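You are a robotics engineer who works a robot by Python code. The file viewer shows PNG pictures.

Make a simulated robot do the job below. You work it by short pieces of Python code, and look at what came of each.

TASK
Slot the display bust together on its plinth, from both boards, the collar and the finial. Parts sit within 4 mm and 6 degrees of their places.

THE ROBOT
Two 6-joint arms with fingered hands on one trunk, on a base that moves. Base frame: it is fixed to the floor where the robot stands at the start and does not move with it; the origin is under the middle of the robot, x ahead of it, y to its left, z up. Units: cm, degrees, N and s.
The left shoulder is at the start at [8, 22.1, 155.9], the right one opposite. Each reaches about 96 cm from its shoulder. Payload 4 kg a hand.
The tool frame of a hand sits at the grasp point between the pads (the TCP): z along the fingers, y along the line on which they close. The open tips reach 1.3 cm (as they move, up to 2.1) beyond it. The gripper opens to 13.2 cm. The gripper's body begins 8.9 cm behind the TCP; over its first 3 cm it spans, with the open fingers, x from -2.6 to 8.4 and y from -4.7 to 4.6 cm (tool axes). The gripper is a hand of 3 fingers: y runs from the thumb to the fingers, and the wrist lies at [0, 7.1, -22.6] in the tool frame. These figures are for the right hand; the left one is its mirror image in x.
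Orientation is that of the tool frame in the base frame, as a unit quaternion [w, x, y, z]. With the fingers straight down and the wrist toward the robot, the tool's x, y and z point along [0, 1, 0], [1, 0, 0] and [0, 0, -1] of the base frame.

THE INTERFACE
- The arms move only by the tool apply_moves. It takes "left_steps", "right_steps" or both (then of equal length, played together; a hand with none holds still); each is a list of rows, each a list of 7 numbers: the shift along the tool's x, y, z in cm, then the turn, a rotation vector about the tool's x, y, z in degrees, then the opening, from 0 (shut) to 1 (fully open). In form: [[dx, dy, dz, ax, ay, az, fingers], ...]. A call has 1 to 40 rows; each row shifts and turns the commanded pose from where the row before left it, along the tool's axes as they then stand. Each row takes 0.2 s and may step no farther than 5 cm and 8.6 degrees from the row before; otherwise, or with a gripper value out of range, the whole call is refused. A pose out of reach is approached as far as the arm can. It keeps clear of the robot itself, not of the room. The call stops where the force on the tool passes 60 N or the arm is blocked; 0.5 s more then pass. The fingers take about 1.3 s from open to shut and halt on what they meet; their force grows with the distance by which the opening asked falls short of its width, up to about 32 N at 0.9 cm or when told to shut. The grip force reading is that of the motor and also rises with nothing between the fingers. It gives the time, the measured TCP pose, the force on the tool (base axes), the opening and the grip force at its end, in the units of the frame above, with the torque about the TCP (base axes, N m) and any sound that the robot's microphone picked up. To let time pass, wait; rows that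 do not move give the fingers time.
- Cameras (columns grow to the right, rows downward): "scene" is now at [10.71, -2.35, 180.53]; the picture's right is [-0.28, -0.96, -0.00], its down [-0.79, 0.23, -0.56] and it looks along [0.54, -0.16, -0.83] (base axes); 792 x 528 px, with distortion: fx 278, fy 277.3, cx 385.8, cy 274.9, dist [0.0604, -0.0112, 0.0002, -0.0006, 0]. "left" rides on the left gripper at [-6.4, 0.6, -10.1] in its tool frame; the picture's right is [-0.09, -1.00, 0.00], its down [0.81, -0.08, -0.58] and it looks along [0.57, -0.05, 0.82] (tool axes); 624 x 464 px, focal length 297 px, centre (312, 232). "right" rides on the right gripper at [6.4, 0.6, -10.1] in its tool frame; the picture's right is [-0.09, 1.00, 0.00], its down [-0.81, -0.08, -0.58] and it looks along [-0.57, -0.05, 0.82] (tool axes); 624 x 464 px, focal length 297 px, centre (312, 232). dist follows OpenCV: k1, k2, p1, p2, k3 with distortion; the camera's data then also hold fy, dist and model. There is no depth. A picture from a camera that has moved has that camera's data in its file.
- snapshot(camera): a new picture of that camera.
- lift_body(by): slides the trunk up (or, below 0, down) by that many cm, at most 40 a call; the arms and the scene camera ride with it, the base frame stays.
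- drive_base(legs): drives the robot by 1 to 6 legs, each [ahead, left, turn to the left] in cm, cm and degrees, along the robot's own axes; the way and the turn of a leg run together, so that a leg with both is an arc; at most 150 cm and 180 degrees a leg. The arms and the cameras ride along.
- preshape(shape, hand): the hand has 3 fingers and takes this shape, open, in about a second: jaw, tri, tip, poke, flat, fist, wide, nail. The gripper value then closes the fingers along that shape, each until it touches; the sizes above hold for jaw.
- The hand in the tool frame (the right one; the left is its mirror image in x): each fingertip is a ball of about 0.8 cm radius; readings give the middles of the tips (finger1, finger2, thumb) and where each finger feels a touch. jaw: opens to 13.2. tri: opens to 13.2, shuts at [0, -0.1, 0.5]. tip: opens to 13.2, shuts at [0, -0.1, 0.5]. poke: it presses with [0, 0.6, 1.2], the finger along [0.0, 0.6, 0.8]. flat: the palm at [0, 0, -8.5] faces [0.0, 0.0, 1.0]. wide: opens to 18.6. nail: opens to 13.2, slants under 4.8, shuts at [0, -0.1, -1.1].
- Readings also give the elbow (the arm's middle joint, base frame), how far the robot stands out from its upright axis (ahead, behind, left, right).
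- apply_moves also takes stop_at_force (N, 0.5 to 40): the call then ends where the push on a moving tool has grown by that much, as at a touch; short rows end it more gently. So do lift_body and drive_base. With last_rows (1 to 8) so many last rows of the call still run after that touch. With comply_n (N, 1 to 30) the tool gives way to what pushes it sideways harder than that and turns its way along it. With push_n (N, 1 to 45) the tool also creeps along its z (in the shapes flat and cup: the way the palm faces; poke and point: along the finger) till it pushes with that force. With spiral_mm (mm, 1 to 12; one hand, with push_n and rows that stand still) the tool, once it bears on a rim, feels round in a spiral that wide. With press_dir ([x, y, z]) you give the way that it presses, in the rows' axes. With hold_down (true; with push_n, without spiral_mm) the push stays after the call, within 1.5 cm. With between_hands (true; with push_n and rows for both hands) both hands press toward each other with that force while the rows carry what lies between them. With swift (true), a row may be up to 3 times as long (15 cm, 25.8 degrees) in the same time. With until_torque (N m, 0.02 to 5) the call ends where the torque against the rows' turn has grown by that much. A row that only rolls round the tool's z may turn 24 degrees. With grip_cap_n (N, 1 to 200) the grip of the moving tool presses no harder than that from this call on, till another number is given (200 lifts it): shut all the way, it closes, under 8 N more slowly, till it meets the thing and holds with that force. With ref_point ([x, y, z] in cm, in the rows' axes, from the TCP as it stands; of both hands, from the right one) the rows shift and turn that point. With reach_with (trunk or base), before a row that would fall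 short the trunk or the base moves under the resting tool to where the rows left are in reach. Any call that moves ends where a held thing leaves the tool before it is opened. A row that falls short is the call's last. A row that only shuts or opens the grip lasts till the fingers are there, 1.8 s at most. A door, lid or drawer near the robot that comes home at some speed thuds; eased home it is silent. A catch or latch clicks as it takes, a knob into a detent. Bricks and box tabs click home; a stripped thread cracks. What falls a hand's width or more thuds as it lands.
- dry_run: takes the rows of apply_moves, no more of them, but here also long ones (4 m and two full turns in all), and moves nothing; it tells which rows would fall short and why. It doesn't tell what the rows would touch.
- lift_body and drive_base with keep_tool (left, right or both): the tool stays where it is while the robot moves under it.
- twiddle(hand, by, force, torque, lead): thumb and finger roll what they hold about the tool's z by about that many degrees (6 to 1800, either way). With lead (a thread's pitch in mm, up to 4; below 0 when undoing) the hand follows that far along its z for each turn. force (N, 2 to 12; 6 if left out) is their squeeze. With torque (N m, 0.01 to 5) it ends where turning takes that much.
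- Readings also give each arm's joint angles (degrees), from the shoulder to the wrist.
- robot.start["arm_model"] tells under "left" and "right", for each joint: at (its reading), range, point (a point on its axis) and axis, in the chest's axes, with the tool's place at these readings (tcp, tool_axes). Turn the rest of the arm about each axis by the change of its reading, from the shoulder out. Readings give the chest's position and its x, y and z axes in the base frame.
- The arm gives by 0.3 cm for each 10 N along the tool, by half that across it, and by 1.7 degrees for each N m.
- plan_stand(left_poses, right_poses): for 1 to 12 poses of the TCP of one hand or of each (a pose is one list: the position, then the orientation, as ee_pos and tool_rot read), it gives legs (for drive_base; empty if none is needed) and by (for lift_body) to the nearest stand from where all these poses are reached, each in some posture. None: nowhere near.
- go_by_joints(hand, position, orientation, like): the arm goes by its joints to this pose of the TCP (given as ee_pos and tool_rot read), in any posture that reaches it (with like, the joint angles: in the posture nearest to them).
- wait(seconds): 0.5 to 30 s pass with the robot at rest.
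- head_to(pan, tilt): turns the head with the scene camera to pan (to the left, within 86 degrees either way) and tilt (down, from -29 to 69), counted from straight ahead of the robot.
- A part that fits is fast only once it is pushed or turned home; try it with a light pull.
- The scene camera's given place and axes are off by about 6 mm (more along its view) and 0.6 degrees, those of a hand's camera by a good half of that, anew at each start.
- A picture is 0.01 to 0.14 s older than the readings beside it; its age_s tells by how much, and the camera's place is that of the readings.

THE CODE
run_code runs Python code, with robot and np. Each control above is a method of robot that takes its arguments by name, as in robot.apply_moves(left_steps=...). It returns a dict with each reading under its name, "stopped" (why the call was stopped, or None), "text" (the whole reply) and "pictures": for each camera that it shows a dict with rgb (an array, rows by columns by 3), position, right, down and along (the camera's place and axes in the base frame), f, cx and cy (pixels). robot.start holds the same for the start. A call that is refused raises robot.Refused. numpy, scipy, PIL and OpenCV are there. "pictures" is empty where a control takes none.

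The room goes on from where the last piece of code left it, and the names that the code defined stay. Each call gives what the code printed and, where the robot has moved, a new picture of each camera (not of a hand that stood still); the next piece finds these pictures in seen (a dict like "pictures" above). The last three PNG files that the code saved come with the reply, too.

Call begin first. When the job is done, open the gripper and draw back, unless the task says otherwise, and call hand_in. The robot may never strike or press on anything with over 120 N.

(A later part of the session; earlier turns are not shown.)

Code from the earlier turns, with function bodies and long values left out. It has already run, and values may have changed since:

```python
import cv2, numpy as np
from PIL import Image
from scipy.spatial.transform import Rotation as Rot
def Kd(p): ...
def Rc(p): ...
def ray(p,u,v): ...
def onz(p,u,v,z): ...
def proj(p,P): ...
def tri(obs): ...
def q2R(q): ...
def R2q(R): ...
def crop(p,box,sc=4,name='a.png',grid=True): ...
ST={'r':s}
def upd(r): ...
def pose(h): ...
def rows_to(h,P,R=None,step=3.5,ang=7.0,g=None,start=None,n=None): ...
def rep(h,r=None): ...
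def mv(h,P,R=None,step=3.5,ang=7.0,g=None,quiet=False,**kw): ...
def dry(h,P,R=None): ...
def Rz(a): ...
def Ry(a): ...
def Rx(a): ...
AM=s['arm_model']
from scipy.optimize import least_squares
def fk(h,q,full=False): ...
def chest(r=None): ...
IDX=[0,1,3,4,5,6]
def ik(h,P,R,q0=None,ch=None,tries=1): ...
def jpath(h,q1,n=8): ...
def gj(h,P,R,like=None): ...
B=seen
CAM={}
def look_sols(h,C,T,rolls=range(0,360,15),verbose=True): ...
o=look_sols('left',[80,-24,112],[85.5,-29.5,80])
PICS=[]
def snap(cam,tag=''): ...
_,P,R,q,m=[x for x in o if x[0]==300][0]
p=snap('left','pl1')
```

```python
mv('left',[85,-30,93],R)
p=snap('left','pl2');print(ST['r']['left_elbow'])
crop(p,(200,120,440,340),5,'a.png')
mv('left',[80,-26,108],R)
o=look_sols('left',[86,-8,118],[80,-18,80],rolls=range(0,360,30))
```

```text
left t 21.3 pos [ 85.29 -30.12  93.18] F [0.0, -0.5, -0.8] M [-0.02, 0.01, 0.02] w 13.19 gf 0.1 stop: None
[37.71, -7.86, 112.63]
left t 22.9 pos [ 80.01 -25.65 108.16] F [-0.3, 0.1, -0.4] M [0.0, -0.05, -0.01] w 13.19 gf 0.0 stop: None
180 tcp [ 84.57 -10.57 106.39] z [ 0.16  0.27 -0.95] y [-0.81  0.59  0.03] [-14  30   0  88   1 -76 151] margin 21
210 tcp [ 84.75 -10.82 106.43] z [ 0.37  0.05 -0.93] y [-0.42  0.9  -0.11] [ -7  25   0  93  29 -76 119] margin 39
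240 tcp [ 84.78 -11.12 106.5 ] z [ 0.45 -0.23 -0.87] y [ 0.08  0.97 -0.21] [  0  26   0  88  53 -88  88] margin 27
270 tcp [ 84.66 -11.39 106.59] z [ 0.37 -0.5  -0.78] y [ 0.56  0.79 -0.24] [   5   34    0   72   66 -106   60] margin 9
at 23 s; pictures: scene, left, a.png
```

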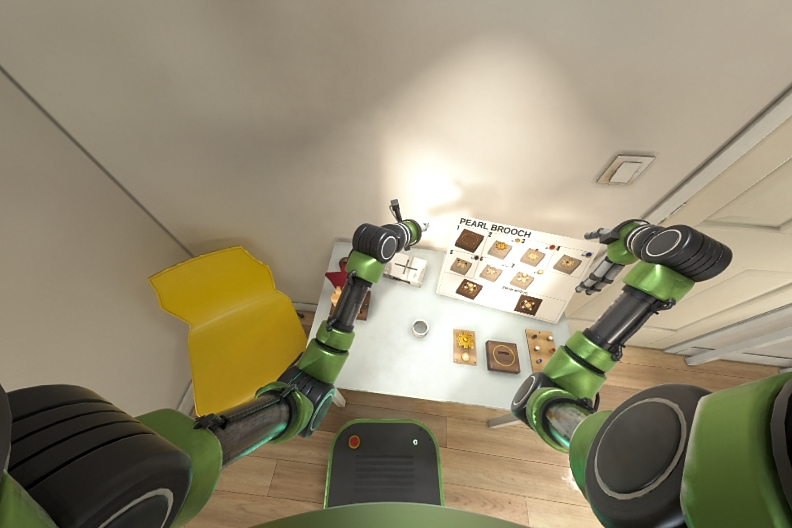

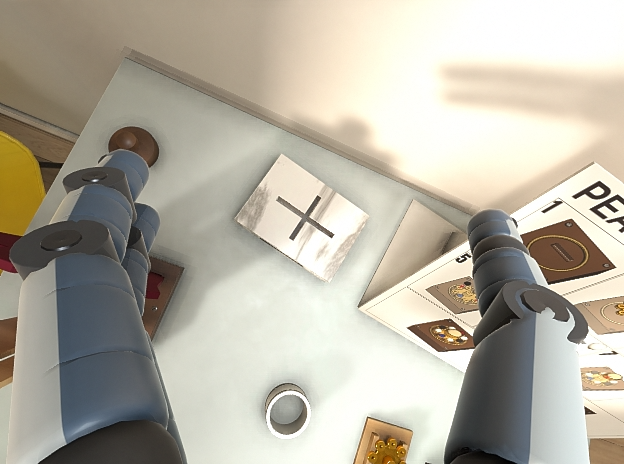

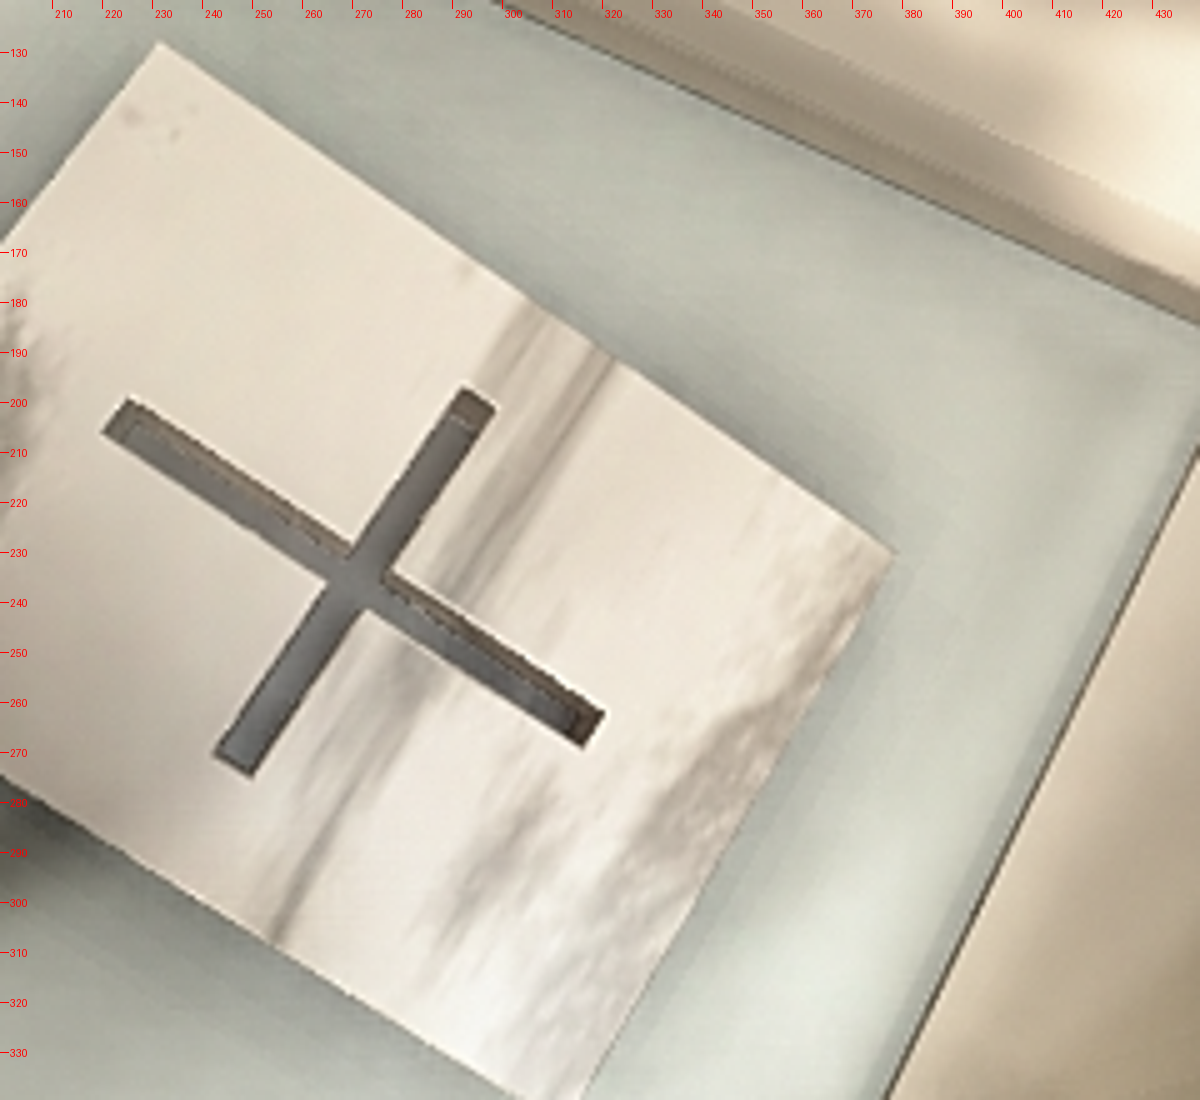

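```python
snap('left','pl3')
_,P,R,q,m=[x for x in o if x[0]==180][0]
mv('left',P,R)
p=snap('left','v4');Image.fromarray(p['rgb']).save('a.png')
mv('left',P+[-6,16,0],R)
p=snap('left','v5');Image.fromarray(p['rgb']).save('b.png')
mv('left',P+[-20,16,0],R)
p=snap('left','v6')
o2=look_sols('right',[54,-28,104],[76,-14,86])
```

```text
left t 25.1 pos [ 84.45 -10.66 106.07] F [-0.4, -0.2, -0.4] M [0.03, 0.02, 0.01] w 13.19 gf 0.0 stop: None
left t 26.6 pos [ 78.59   5.68 106.48] F [-0.9, 0.4, -0.4] M [-0.04, 0.0, 0.01] w 13.19 gf 0.1 stop: None
left t 28.8 pos [ 64.25   5.14 106.23] F [0.6, -0.2, -0.2] M [0.03, 0.0, -0.03] w 13.19 gf 0.0 stop: None
0 tcp [ 62.61 -22.55  97.35] z [0.84 0.54 0.01] y [ 0.53 -0.84  0.09] [ -7 -18   0  94  93 -65 -17] margin 48
15 tcp [ 62.65 -22.62  97.34] z [ 0.91  0.4  -0.01] y [ 0.4  -0.91 -0.12] [-14 -20   0  94 108 -53 -18] margin 46
30 tcp [ 62.67 -22.69  97.31] z [ 0.96  0.27 -0.05] y [ 0.24 -0.91 -0.33] [-23 -21   0  94 129 -40 -24] margin 35
45 tcp [ 62.68 -22.76  97.26] z [ 0.98  0.14 -0.13] y [ 0.06 -0.86 -0.51] [-32 -21   0  95 161 -31 -42] margin 3
75 tcp [ 62.65 -22.87  97.14] z [ 0.94 -0.06 -0.34] y [-0.31 -0.59 -0.75] [-47 -19   0  99  51  36  92] margin 47
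90 tcp [ 62.61 -22.9   97.07] z [ 0.88 -0.13 -0.46] y [-0.47 -0.39 -0.79] [-51 -16   0 101  72  44  83] margin 46
105 tcp [ 62.56 -22.91  97.  ] z [ 0.79 -0.15 -0.59] y [-0.61 -0.17 -0.78] [-52 -14   0 103  86  53  79] margin 44
180 tcp [ 62.28 -22.7   96.83] z [ 0.29  0.19 -0.94] y [-0.61  0.79 -0.03] [-38  -1   0 113 138  91  89] margin 24
195 tcp [ 62.25 -22.63  96.84] z [ 0.22  0.32 -0.92] y [-0.48  0.86  0.18] [-32   1   0 113 149  97  94] margin 15
210 tcp [ 62.22 -22.55  96.87] z [ 0.17  0.45 -0.87] y [-0.31  0.87  0.39] [-27   1   0 113 160 101 101] margin 4
330 tcp [ 62.51 -22.42  97.32] z [ 0.65  0.76 -0.05] y [ 0.68 -0.55  0.49] [  0 -12   0  97  69 -84 -24] margin 31
345 tcp [ 62.57 -22.48  97.35] z [ 0.75  0.66 -0.01] y [ 0.63 -0.72  0.3 ] [ -2 -15   0  95  81 -76 -20] margin 39
at 29 s; pictures: scene, left, a.png, b.png
```

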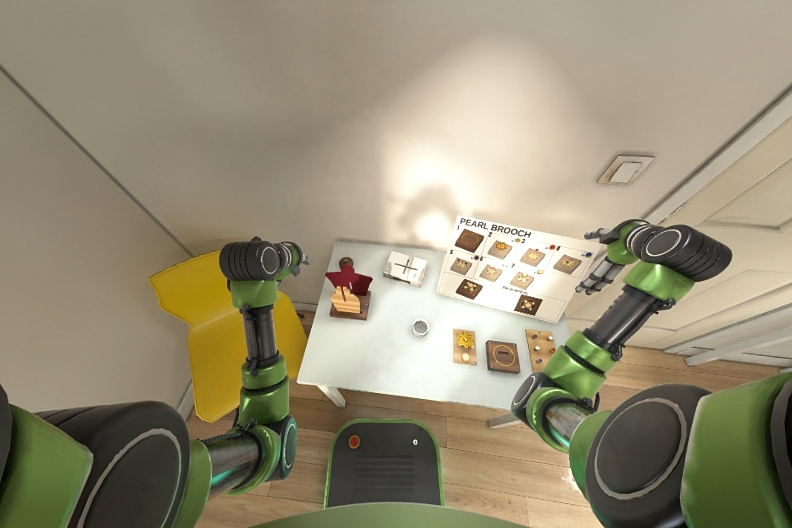

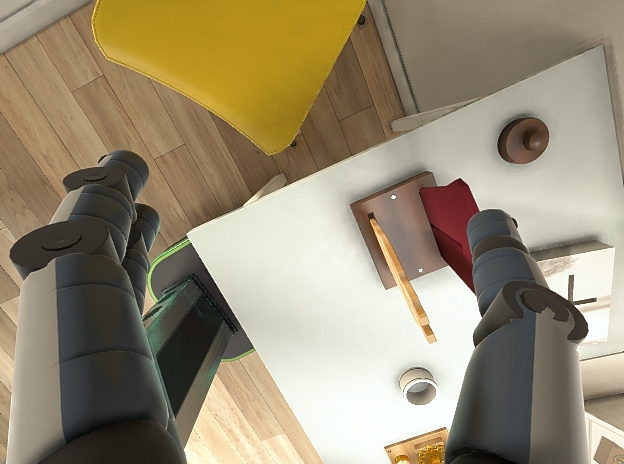

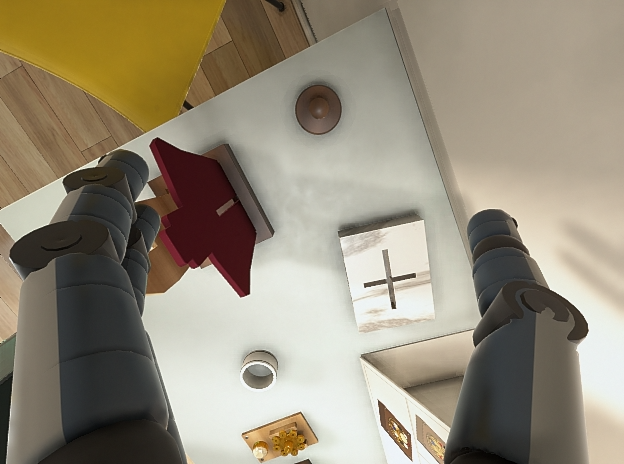

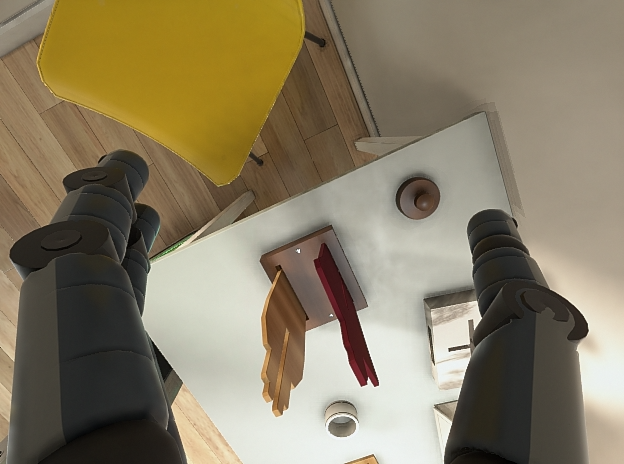

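```python
p,Rr=pose('right')
mv('right',[58,-58,116],Rr)
o2=look_sols('right',[48,-34,108],[76,-16,88],rolls=[0])
jpath('right',o2[0][3],10)
```

```text
right t 30.2 pos [ 60.26 -61.48 114.61] F [-0.3, 0.1, -0.1] M [0.03, -0.05, 0.0] w 13.19 gf 0.0 stop: None
0 tcp [ 56.92 -28.29 102.01] z [0.84 0.54 0.07] y [ 0.53 -0.84  0.09] [  9 -27   0 107  92 -81 -17] margin 34
0.0 [ 60.01 -61.16 114.9 ] z [ 0.26 -0.   -0.96] wrist [ 47.46 -59.35 134.85]
0.11 [ 60.59 -59.05 110.89] z [ 0.21 -0.07 -0.97] wrist [ 48.89 -58.58 131.43]
0.22 [ 61.74 -56.39 107.33] z [ 0.26 -0.11 -0.96] wrist [ 49.91 -57.51 127.78]
0.33 [ 63.12 -52.83 104.27] z [ 0.37 -0.1  -0.92] wrist [ 50.47 -56.19 123.95]
0.44 [ 64.25 -48.35 101.85] z [ 0.52 -0.02 -0.86] wrist [ 50.5  -54.67 120.02]
0.56 [ 64.67 -43.28 100.29] z [ 0.65  0.12 -0.75] wrist [ 49.96 -53.   116.03]
0.67 [ 64.13 -38.18  99.68] z [ 0.76  0.28 -0.59] wrist [ 48.82 -51.27 112.07]
0.78 [ 62.58 -33.69  99.96] z [ 0.82  0.42 -0.39] wrist [ 47.07 -49.53 108.2 ]
0.89 [ 60.12 -30.31 100.86] z [ 0.84  0.51 -0.16] wrist [ 44.71 -47.89 104.48]
1.0 [ 56.93 -28.29 102.01] z [0.84 0.54 0.07] wrist [ 41.75 -46.4  100.99]
at 30 s; pictures: scene, right
```

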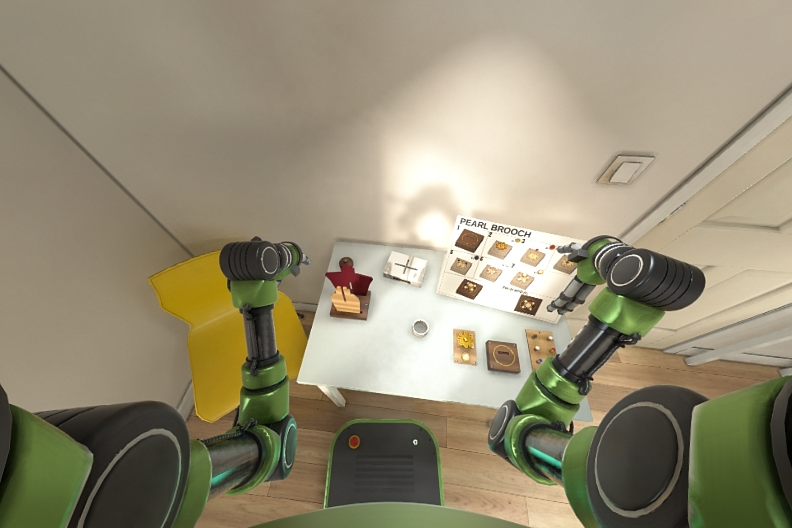

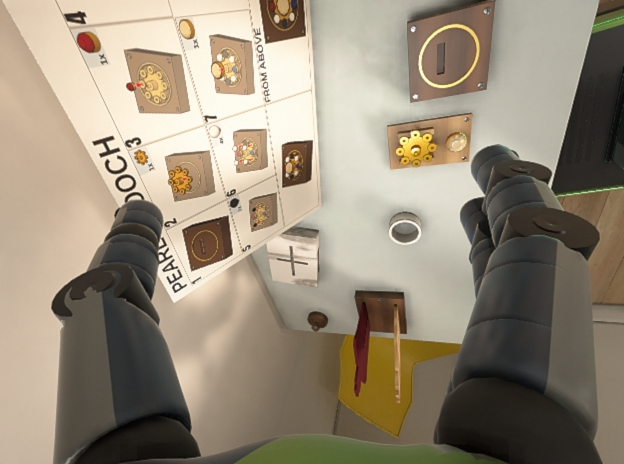

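```python
print(ST['r']['text'][:300], ST['r']['right_joint angles'])
_,P,R,q,m=o2[0]
gj('right',P,R,q)
p=snap('right','r0');print(len(PICS)-1,ST['r']['right_elbow'])
```

```text
time_s: 30.2
left_ee_pos: [64.25, 5.14, 106.21]
left_tool_rot: [0.133, -0.448, 0.88, 0.087]
left_ft_force: [-0.5, 0.2, -1.0]
left_moment: [-0.03, 0.0, 0.0]
left_width: 13.19
left_finger_force: 0.0
left_shape: jaw
left_fingertips: [[-1.19, 7.41, 0.48], [1.21, 7.45, 0.51], [0.0, -7.48, 0.45]]
left_joi [32.7, 4.3, 0.0, 140.7, 17.2, -92.0, 172.3]
right t 35.3 pos [ 56.88 -28.38 102.08] F [0.5, -0.5, 0.4] M [0.0, 0.02, -0.02] w 13.19 gf 0.1 stop: None
[7.9, -27.7, 0.0, 106.9, 91.9, -80.1, -17.5]
7 [9.14, -41.97, 111.27]
at 35 s; pictures: scene, right
```

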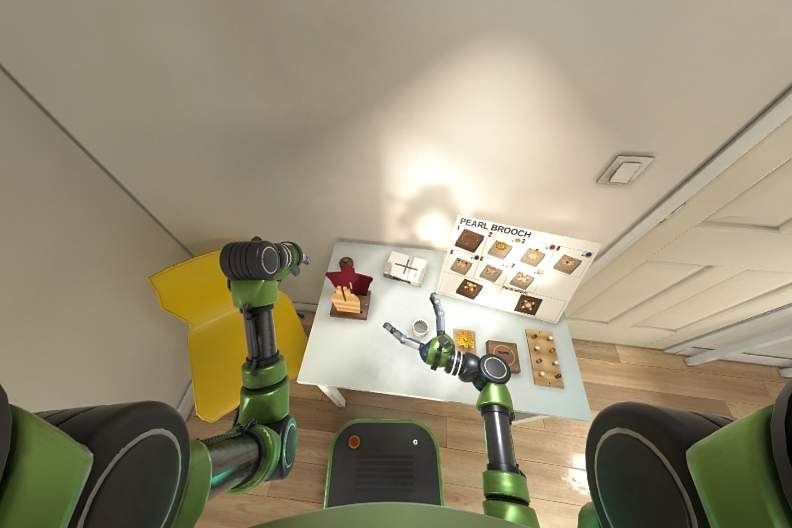

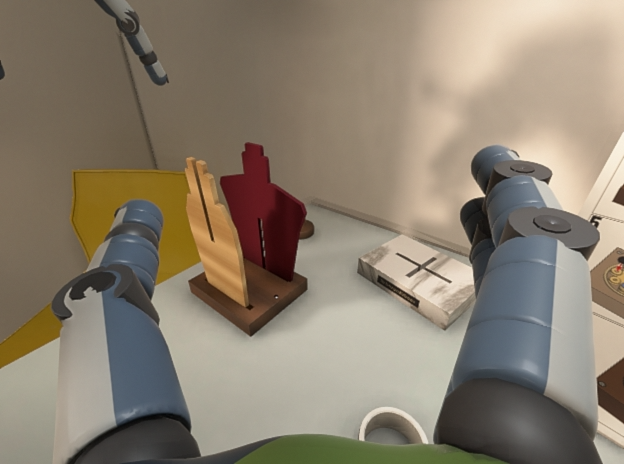

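```python
def lookat(h,C,T,roll=0,go=True):
    C=np.array(C,float);a=np.array(T,float)-C;a/=np.linalg.norm(a)
    r0=np.cross(a,[0,0,1.]);r0/=np.linalg.norm(r0);d0=np.cross(a,r0)
    R=np.array([r0,d0,a]).T@Rz(roll)@CAM[h][1].T;P=C-R@CAM[h][0]
    q,e=ik(h,P,R);print('tcp',P,'z',R[:,2],np.round(q),round(e,2),'tips',P+R@[0,7.5,.5],P+R@[0,-7.5,.5])
    if go and e<.1: mv(h,P,R)
    return P,R
lookat('right',[46,-18,104],[70,-8,89])
p=snap('right','r1');crop(p,(180,70,440,380),4,'a.png')
lookat('right',[62,-28,100],[85,-29,80])
p=snap('right','r2');crop(p,(180,130,440,340),4,'b.png')
```

```text
tcp [ 55.88 -13.91  98.2 ] z [0.92 0.38 0.09] [-44. -22.   0.  96. 132. -25. -52.] 0.0 tips [ 59.15 -20.64  98.93] [53.53 -6.79 97.55]
right t 36.9 pos [ 55.65 -13.8   98.09] F [-0.4, 0.5, 0.1] M [0.02, 0.0, 0.02] w 13.19 gf 0.1 stop: None
tcp [ 71.38 -28.43  92.26] z [ 0.99 -0.04 -0.1 ] [-20. -12.   0.  85. 115. -20. -29.] 0.0 tips [ 71.62 -35.92  92.9 ] [ 72.14 -20.99  91.52]
right t 38.9 pos [ 71.69 -28.28  92.06] F [0.0, 0.6, 0.5] M [-0.01, 0.01, 0.0] w 13.19 gf 0.0 stop: None
at 39 s; pictures: scene, right, a.png, b.png
```

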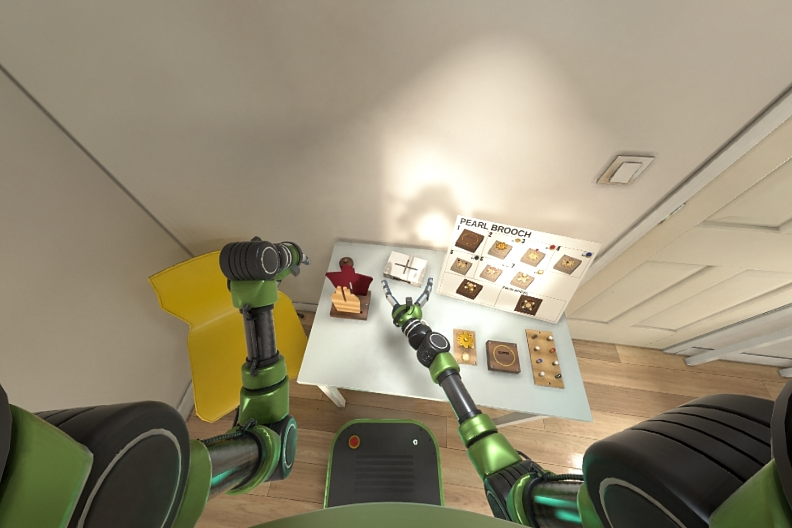

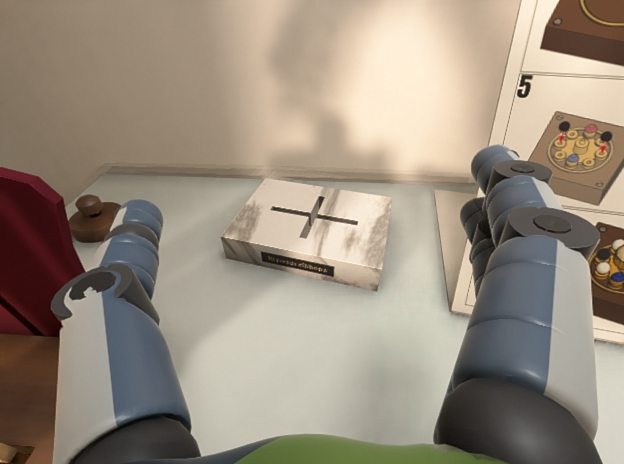

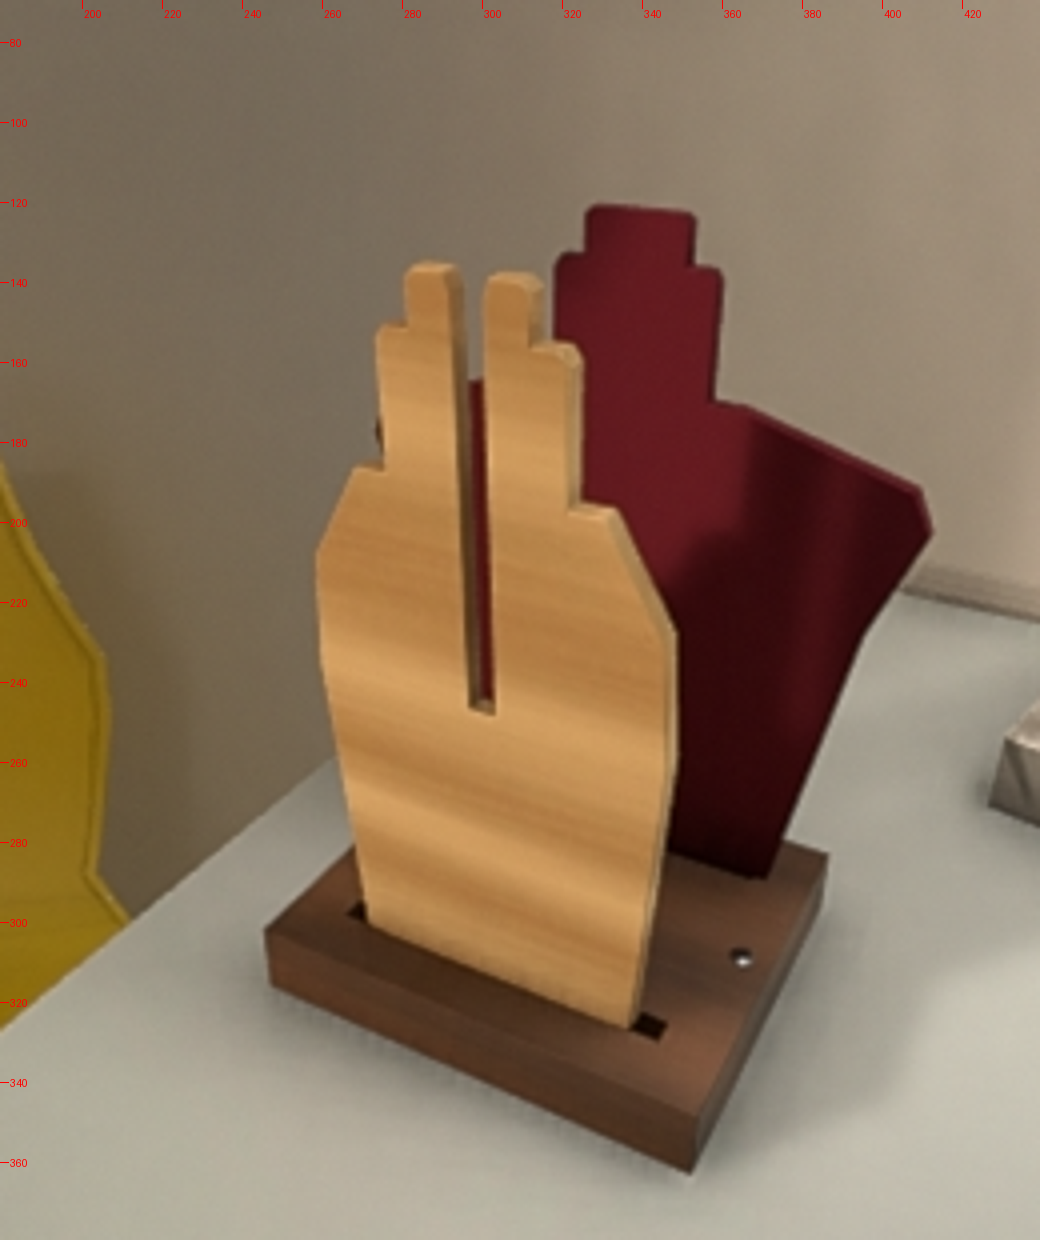

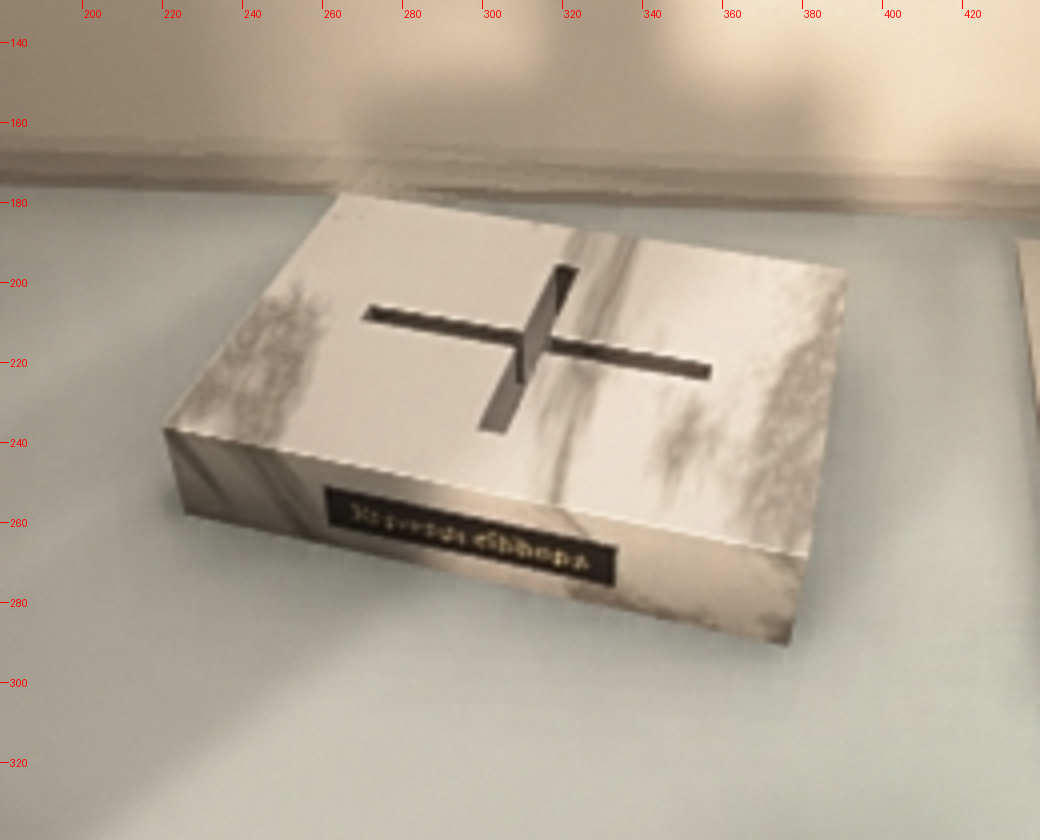

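```python
p,Rr=pose('right')
mv('right',p+[-4,-7,4],Rr)
p=snap('right','r3')
for i,p in enumerate(PICS):
    R=p['tR'];print(i,p['tag'],R.T@(p['position']-p['tp']),np.degrees(Rot.from_matrix(CAM[p['cam']][1].T@R.T@Rc(p).T).as_rotvec()))
print(robot.snapshot(camera='right')['text'])
```

```text
right t 40.1 pos [ 67.48 -35.18  95.89] F [-0.2, -0.3, -0.7] M [-0.01, -0.01, 0.04] w 13.19 gf 0.1 stop: None
0 pl0 [ -6.4    0.61 -10.01] [ 0.12  0.06 -0.07]
1 pl1 [ -6.35   0.77 -10.29] [0.18 0.07 0.01]
2 pl2 [ -6.45   0.85 -10.22] [ 0.02 -0.14  0.1 ]
3 pl3 [ -6.28   0.72 -10.37] [-0.    0.18  0.13]
4 v4 [ -6.46   0.81 -10.09] [0.14 0.04 0.1 ]
5 v5 [-6.42  0.72 -9.98] [ 0.   -0.09  0.11]
6 v6 [ -6.46   0.73 -10.13] [ 0.04 -0.05  0.15]
7 r0 [  6.43   0.49 -10.09] [ 0.12 -0.13  0.04]
8 r1 [ 6.53  0.63 -9.94] [-0.08 -0.11  0.04]
9 r2 [  6.37   0.58 -10.05] [-0.04  0.02  0.03]
10 r3 [  6.41   0.49 -10.15] [0.03 0.07 0.02]
taken
at 40 s; pictures: scene, right
```

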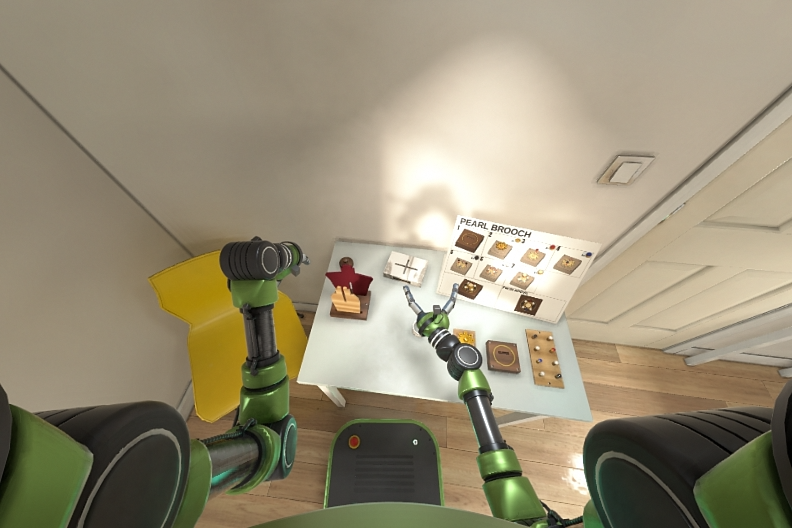

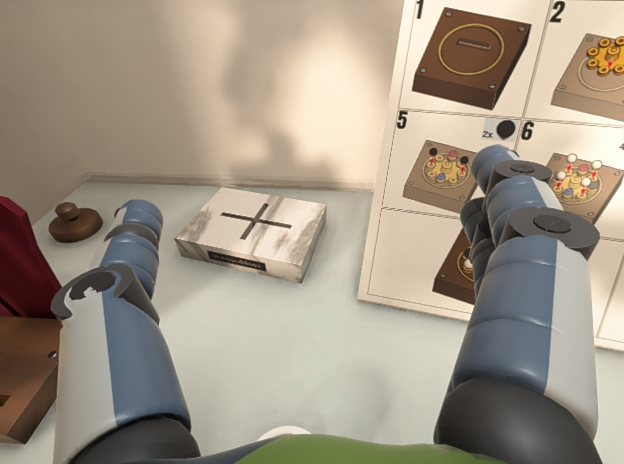

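```python
from scipy.ndimage import map_coordinates, gaussian_filter
from PIL import ImageDraw
CAL={'left':np.zeros(6),'right':np.zeros(6),'scene':np.zeros(6)}
def cp(p,cal=None,extra=None):
    # corrected camera: cal = dx,dy,dz (cm, cam axes), rotvec deg (cam axes)
    c=CAL[p['cam']] if cal is None else cal
    if extra is None: extra=p.get('extra')
    if extra is not None: c=c+extra
    R=Rc(p).T; U,_,Vt=np.linalg.svd(R);R=U@Vt
    R2=R@Rot.from_rotvec(np.radians(c[3:])).as_matrix()
    q=dict(p);q['position']=np.array(p['position'])+R@c[:3];q['right'],q['down'],q['along']=R2.T
    return q
def pj(p,P):
    if 'dist' in p: return proj(p,P)
    Q=(np.atleast_2d(P)-p['position'])@Rc(p).T
    return Q[:,:2]/Q[:,2:]*p['f']+[p['cx'],p['cy']]
def plinth_segs(x):
    cx,cy,z,yaw,a,b,w,A_,B_=x
    R=Rz(yaw);f=lambda u,v:R@np.array([u,v,0])+[cx,cy,z]
    cr=[(b,w),(w,w),(w,a),(-w,a),(-w,w),(-b,w),(-b,-w),(-w,-w),(-w,-a),(w,-a),(w,-w),(b,-w)]
    ou=[(B_,A_),(-B_,A_),(-B_,-A_),(B_,-A_)]
    S=[(f(*cr[i]),f(*cr[(i+1)%12])) for i in range(12)]+[(f(*ou[i]),f(*ou[(i+1)%4])) for i in range(4)]
    return np.array(S)
def draw(p,S,box=None,sc=4,name='a.png',col=(0,255,0),ret=False):
    if box is None:
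        uv=pj(p,S.reshape(-1,3));box=(int(max(0,uv[:,0].min()-15)),int(max(0,uv[:,1].min()-15)),int(min(p['rgb'].shape[1],uv[:,0].max()+15)),int(min(p['rgb'].shape[0],uv[:,1].max()+15)))
    im=Image.fromarray(p['rgb']).crop(box);im=im.resize((im.width*sc,im.height*sc),Image.BICUBIC);d=ImageDraw.Draw(im)
    for a,b in S:
        uv=(pj(p,np.array([a,b]))-box[:2]+.5)*sc;d.line([tuple(uv[0]),tuple(uv[1])],fill=col)
    if ret: return im
    im.save(name)
def sheet(ims,name='a.png',W=1500):
    x=y=hm=0;pos=[]
    for im in ims:
        if x+im.width>W and x>0: x=0;y+=hm;hm=0
        pos.append((x,y));x+=im.width;hm=max(hm,im.height)
    o=Image.new('RGB',(W,y+hm))
    for im,ps in zip(ims,pos):o.paste(im,ps)
    o.save(name)
X0=np.array([85.5,-29.5,80,-15,4.7,3.6,.37,8,6])
for nm,uv2,uvr in (('e+y',(222.5,202.5),(271.5,207.7)),('e-y',(318,265),(357,222.3)),('e+x',(295,199),(321,196)),('e-x',(245.5,272.5),(302.5,237)),('c++',(231,127.5),(265,177.5)),('c+-',(378.5,230),(391,196.5))):
    print(nm,tri([(PICS[2],*uv2),(PICS[9],*uvr)]))
```

```text
e+y (array([ 87.06, -24.68,  81.29]), array([0.05, 0.05]))
e-y (array([ 84.23, -33.1 ,  81.36]), array([0.01, 0.01]))
e+x (array([ 88.97, -29.96,  81.26]), array([0.03, 0.03]))
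e-x (array([ 82.3 , -27.79,  81.42]), array([0.04, 0.04]))
c++ (array([ 93.19, -23.57,  81.2 ]), array([0.02, 0.02]))
c+- (array([ 88.4 , -37.45,  81.38]), array([0.07, 0.07]))
at 40 s; pictures: none, as the robot has not moved
```

```python
def gray(p):
    if 'g' not in p: p['g']=np.stack([gaussian_filter(p['rgb'][...,k].astype(float),.6) for k in range(3)])
    return p['g']
def edges(p,S,srch=3,minc=6,sp=2.5,end=2.0,mask=None):
    g=gray(p);q=cp(p);out=[]
    ts=np.arange(-srch-1,srch+1.01,.25)
    for i,(a,b) in enumerate(S):
        uv=pj(q,np.array([a,b]));L=np.linalg.norm(uv[1]-uv[0])
        if L<2*end+.5: continue
        d=(uv[1]-uv[0])/L;n=np.array([-d[1],d[0]])
        for t in np.linspace(end,L-end,max(1,int((L-2*end)/sp))):
            c=uv[0]+d*t
            if not(5<c[0]<g.shape[2]-5 and 5<c[1]<g.shape[1]-5): continue
            if mask is not None and mask[int(c[1]),int(c[0])]: continue
            pts=c+ts[:,None]*n
            pr=np.array([map_coordinates(g[k],[pts[:,1],pts[:,0]],order=1) for k in range(3)])
            gr=np.linalg.norm(pr[:,4:]-pr[:,:-4],axis=0)/1.732;tt=ts[2:-2]
            k=np.argmax(gr*np.exp(-.5*(tt/(srch*1.2))**2))
            while 0<k<len(gr)-1 and max(gr[k-1],gr[k+1])>gr[k]: k=k-1 if gr[k-1]>gr[k+1] else k+1
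            if k<2 or k>len(gr)-3 or gr[k]<minc: continue
            w=np.maximum(gr[k-2:k+3]-gr[k]*.6,0);t0=(w*tt[k-2:k+3]).sum()/w.sum()
            out.append((i,*(c+t0*n)))
    return np.array(out).reshape(-1,3)
def eres(q,S,E):
    uv=pj(q,S.reshape(-1,3)).reshape(-1,2,2);i=E[:,0].astype(int)
    d=uv[:,1]-uv[:,0];d/=np.linalg.norm(d,axis=1)[:,None]+1e-9
    v=E[:,1:]-uv[i,0];return v[:,0]*d[i,1]-v[:,1]*d[i,0]
def fmask(p):
    m=np.zeros(p['rgb'].shape[:2],np.uint8)
    if p['cam']=='left':
        cv2.fillPoly(m,[np.array([(0,464),(5,240),(60,170),(100,143),(150,148),(165,205),(160,320),(195,464)]),np.array([(438,464),(468,330),(462,215),(490,203),(520,212),(548,280),(595,310),(595,464)])],1)
    elif p['cam']=='right':
        cv2.fillPoly(m,[np.array([(50,464),(45,300),(105,215),(135,193),(168,208),(165,320),(198,440),(310,428),(430,440),(465,300),(456,205),(470,150),(500,138),(555,165),(605,225),(603,464)])],1)
    return m
xp=np.array([85.64,-28.89,81.3,-18.5,4.45,3.5,.35,7.35,5.4])
use=[0,1,2,3,4,7,9,10]
for i in use: PICS[i]['extra']=np.zeros(6)
for srch in (3,2,1.5):
    S=plinth_segs(xp);Es={i:edges(PICS[i],S,srch,mask=fmask(PICS[i])) for i in use}
    def f(x):
        S=plinth_segs(x[:9]);cal={'left':x[9:15],'right':x[15:21]};r=[]
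        for k,i in enumerate(use):
            ex=x[21+6*k:27+6*k]
            r.append(eres(cp(PICS[i],cal[PICS[i]['cam']],ex),S,Es[i])/.6)
            r.append(ex/np.r_[[.05]*3,[.05]*3])
        r.append(x[9:21]/np.tile(np.r_[[.25]*3,[.3]*3],2))
        return np.concatenate(r)
    x0=np.r_[xp,CAL['left'],CAL['right'],np.concatenate([PICS[i]['extra'] for i in use])]
    o=least_squares(f,x0,loss='soft_l1',max_nfev=25)
    xp=o.x[:9];CAL['left']=o.x[9:15];CAL['right']=o.x[15:21]
    for k,i in enumerate(use):PICS[i]['extra']=o.x[21+6*k:27+6*k]
    print(xp,CAL,np.median(np.abs(o.fun)))
for i in use: print(i,len(Es[i]),PICS[i]['extra'])
sheet([draw(cp(PICS[i]),plinth_segs(xp),sc=3,ret=True) for i in use])
```

```text
[ 85.77 -29.06  80.5  -18.26   4.58   3.59   0.35   7.51   5.53] {'left': array([-0.39, -0.07,  0.38, -0.04,  0.74, -0.42]), 'right': array([-0.  ,  0.54, -0.33, -0.01,  0.26, -0.09]), 'scene': array([0., 0., 0., 0., 0., 0.])} 0.2626425658719813
[ 85.77 -29.13  80.47 -18.37   4.58   3.58   0.35   7.52   5.53] {'left': array([-0.26, -0.09,  0.42, -0.11,  0.62, -0.34]), 'right': array([ 0.05,  0.57, -0.34, -0.02,  0.31,  0.01]), 'scene': array([0., 0., 0., 0., 0., 0.])} 0.2780724157374685
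[ 85.75 -29.11  80.51 -18.38   4.58   3.58   0.35   7.52   5.53] {'left': array([-0.24, -0.1 ,  0.37, -0.13,  0.56, -0.33]), 'right': array([ 0.05,  0.58, -0.34,  0.02,  0.27,  0.  ]), 'scene': array([0., 0., 0., 0., 0., 0.])} 0.27726332373204066
0 209 [-0.03  0.01 -0.06 -0.01 -0.02 -0.01]
1 270 [ 0.02 -0.03  0.06  0.02  0.01 -0.01]
2 358 [ 0.12  0.04 -0.01 -0.03  0.05  0.01]
3 214 [-0.07 -0.09  0.04  0.04 -0.04 -0.01]
4 204 [-0.    0.02 -0.01 -0.02  0.01  0.01]
7 141 [-0.01  0.    0.02 -0.01 -0.01  0.02]
9 241 [ 0.   -0.   -0.02  0.    0.01 -0.01]
10 204 [ 0.01  0.01 -0.01  0.    0.01 -0.02]
at 40 s; pictures: none, as the robot has not moved
```

View /workdir/runs/start0/a.png

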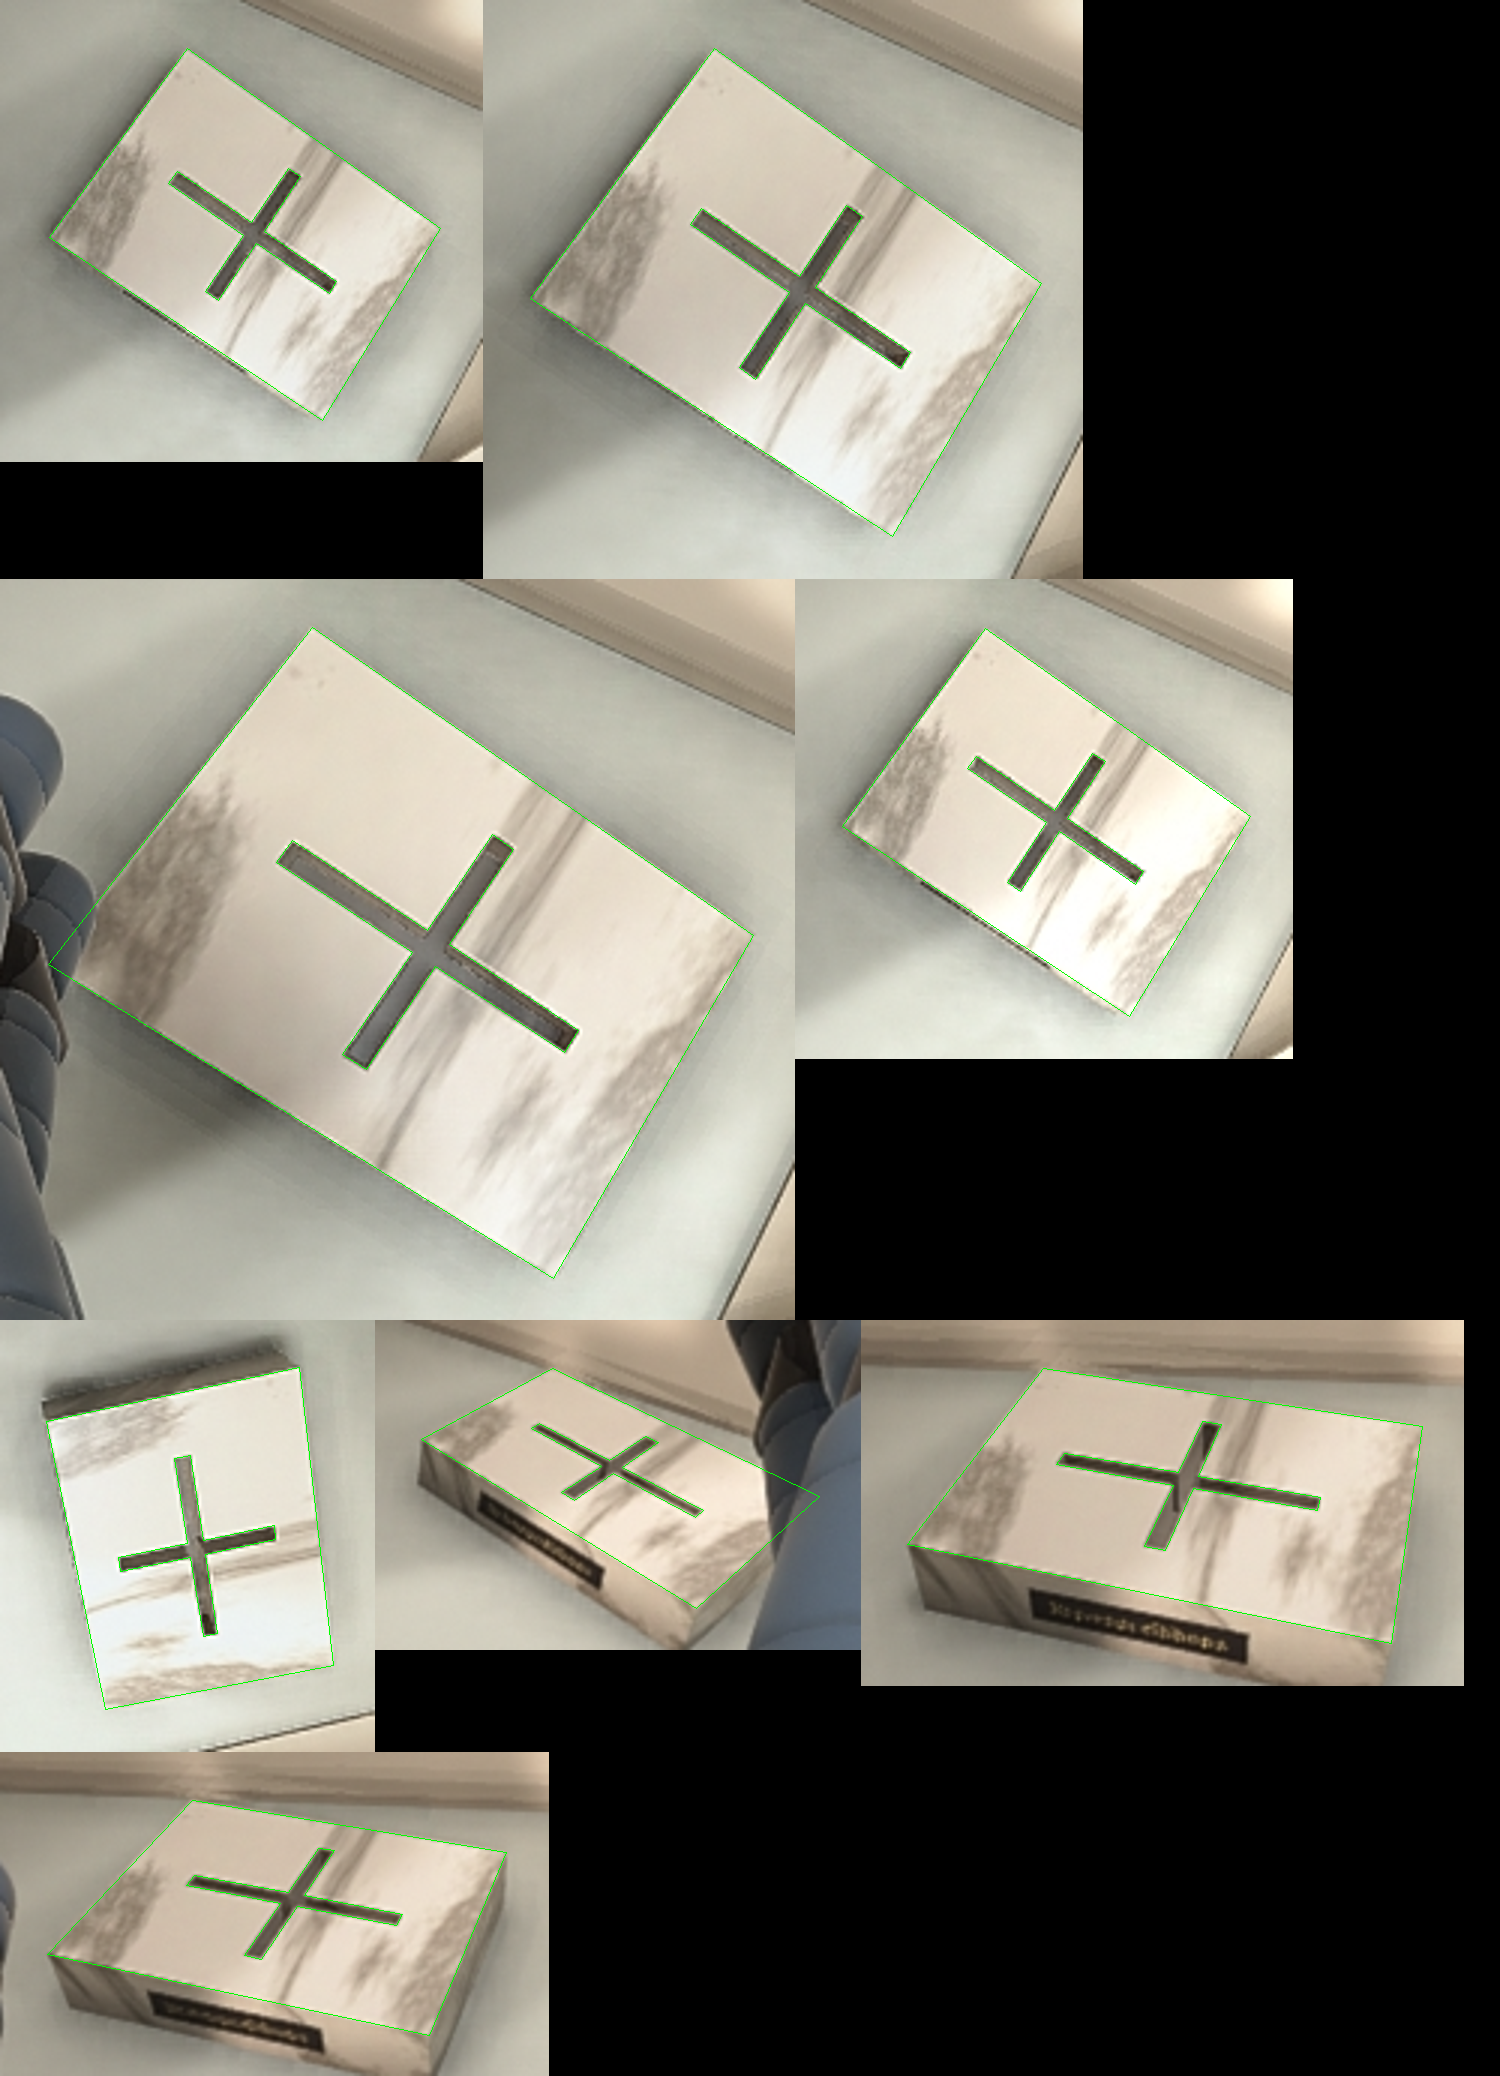

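```python
crop(PICS[7],(170,130,330,345),5,'a.png')
crop(PICS[5],(245,215,395,425),5,'b.png')
crop(PICS[4],(130,125,290,305),5,'c.png')
```

```text
at 40 s; pictures: a.png, b.png, c.png
```

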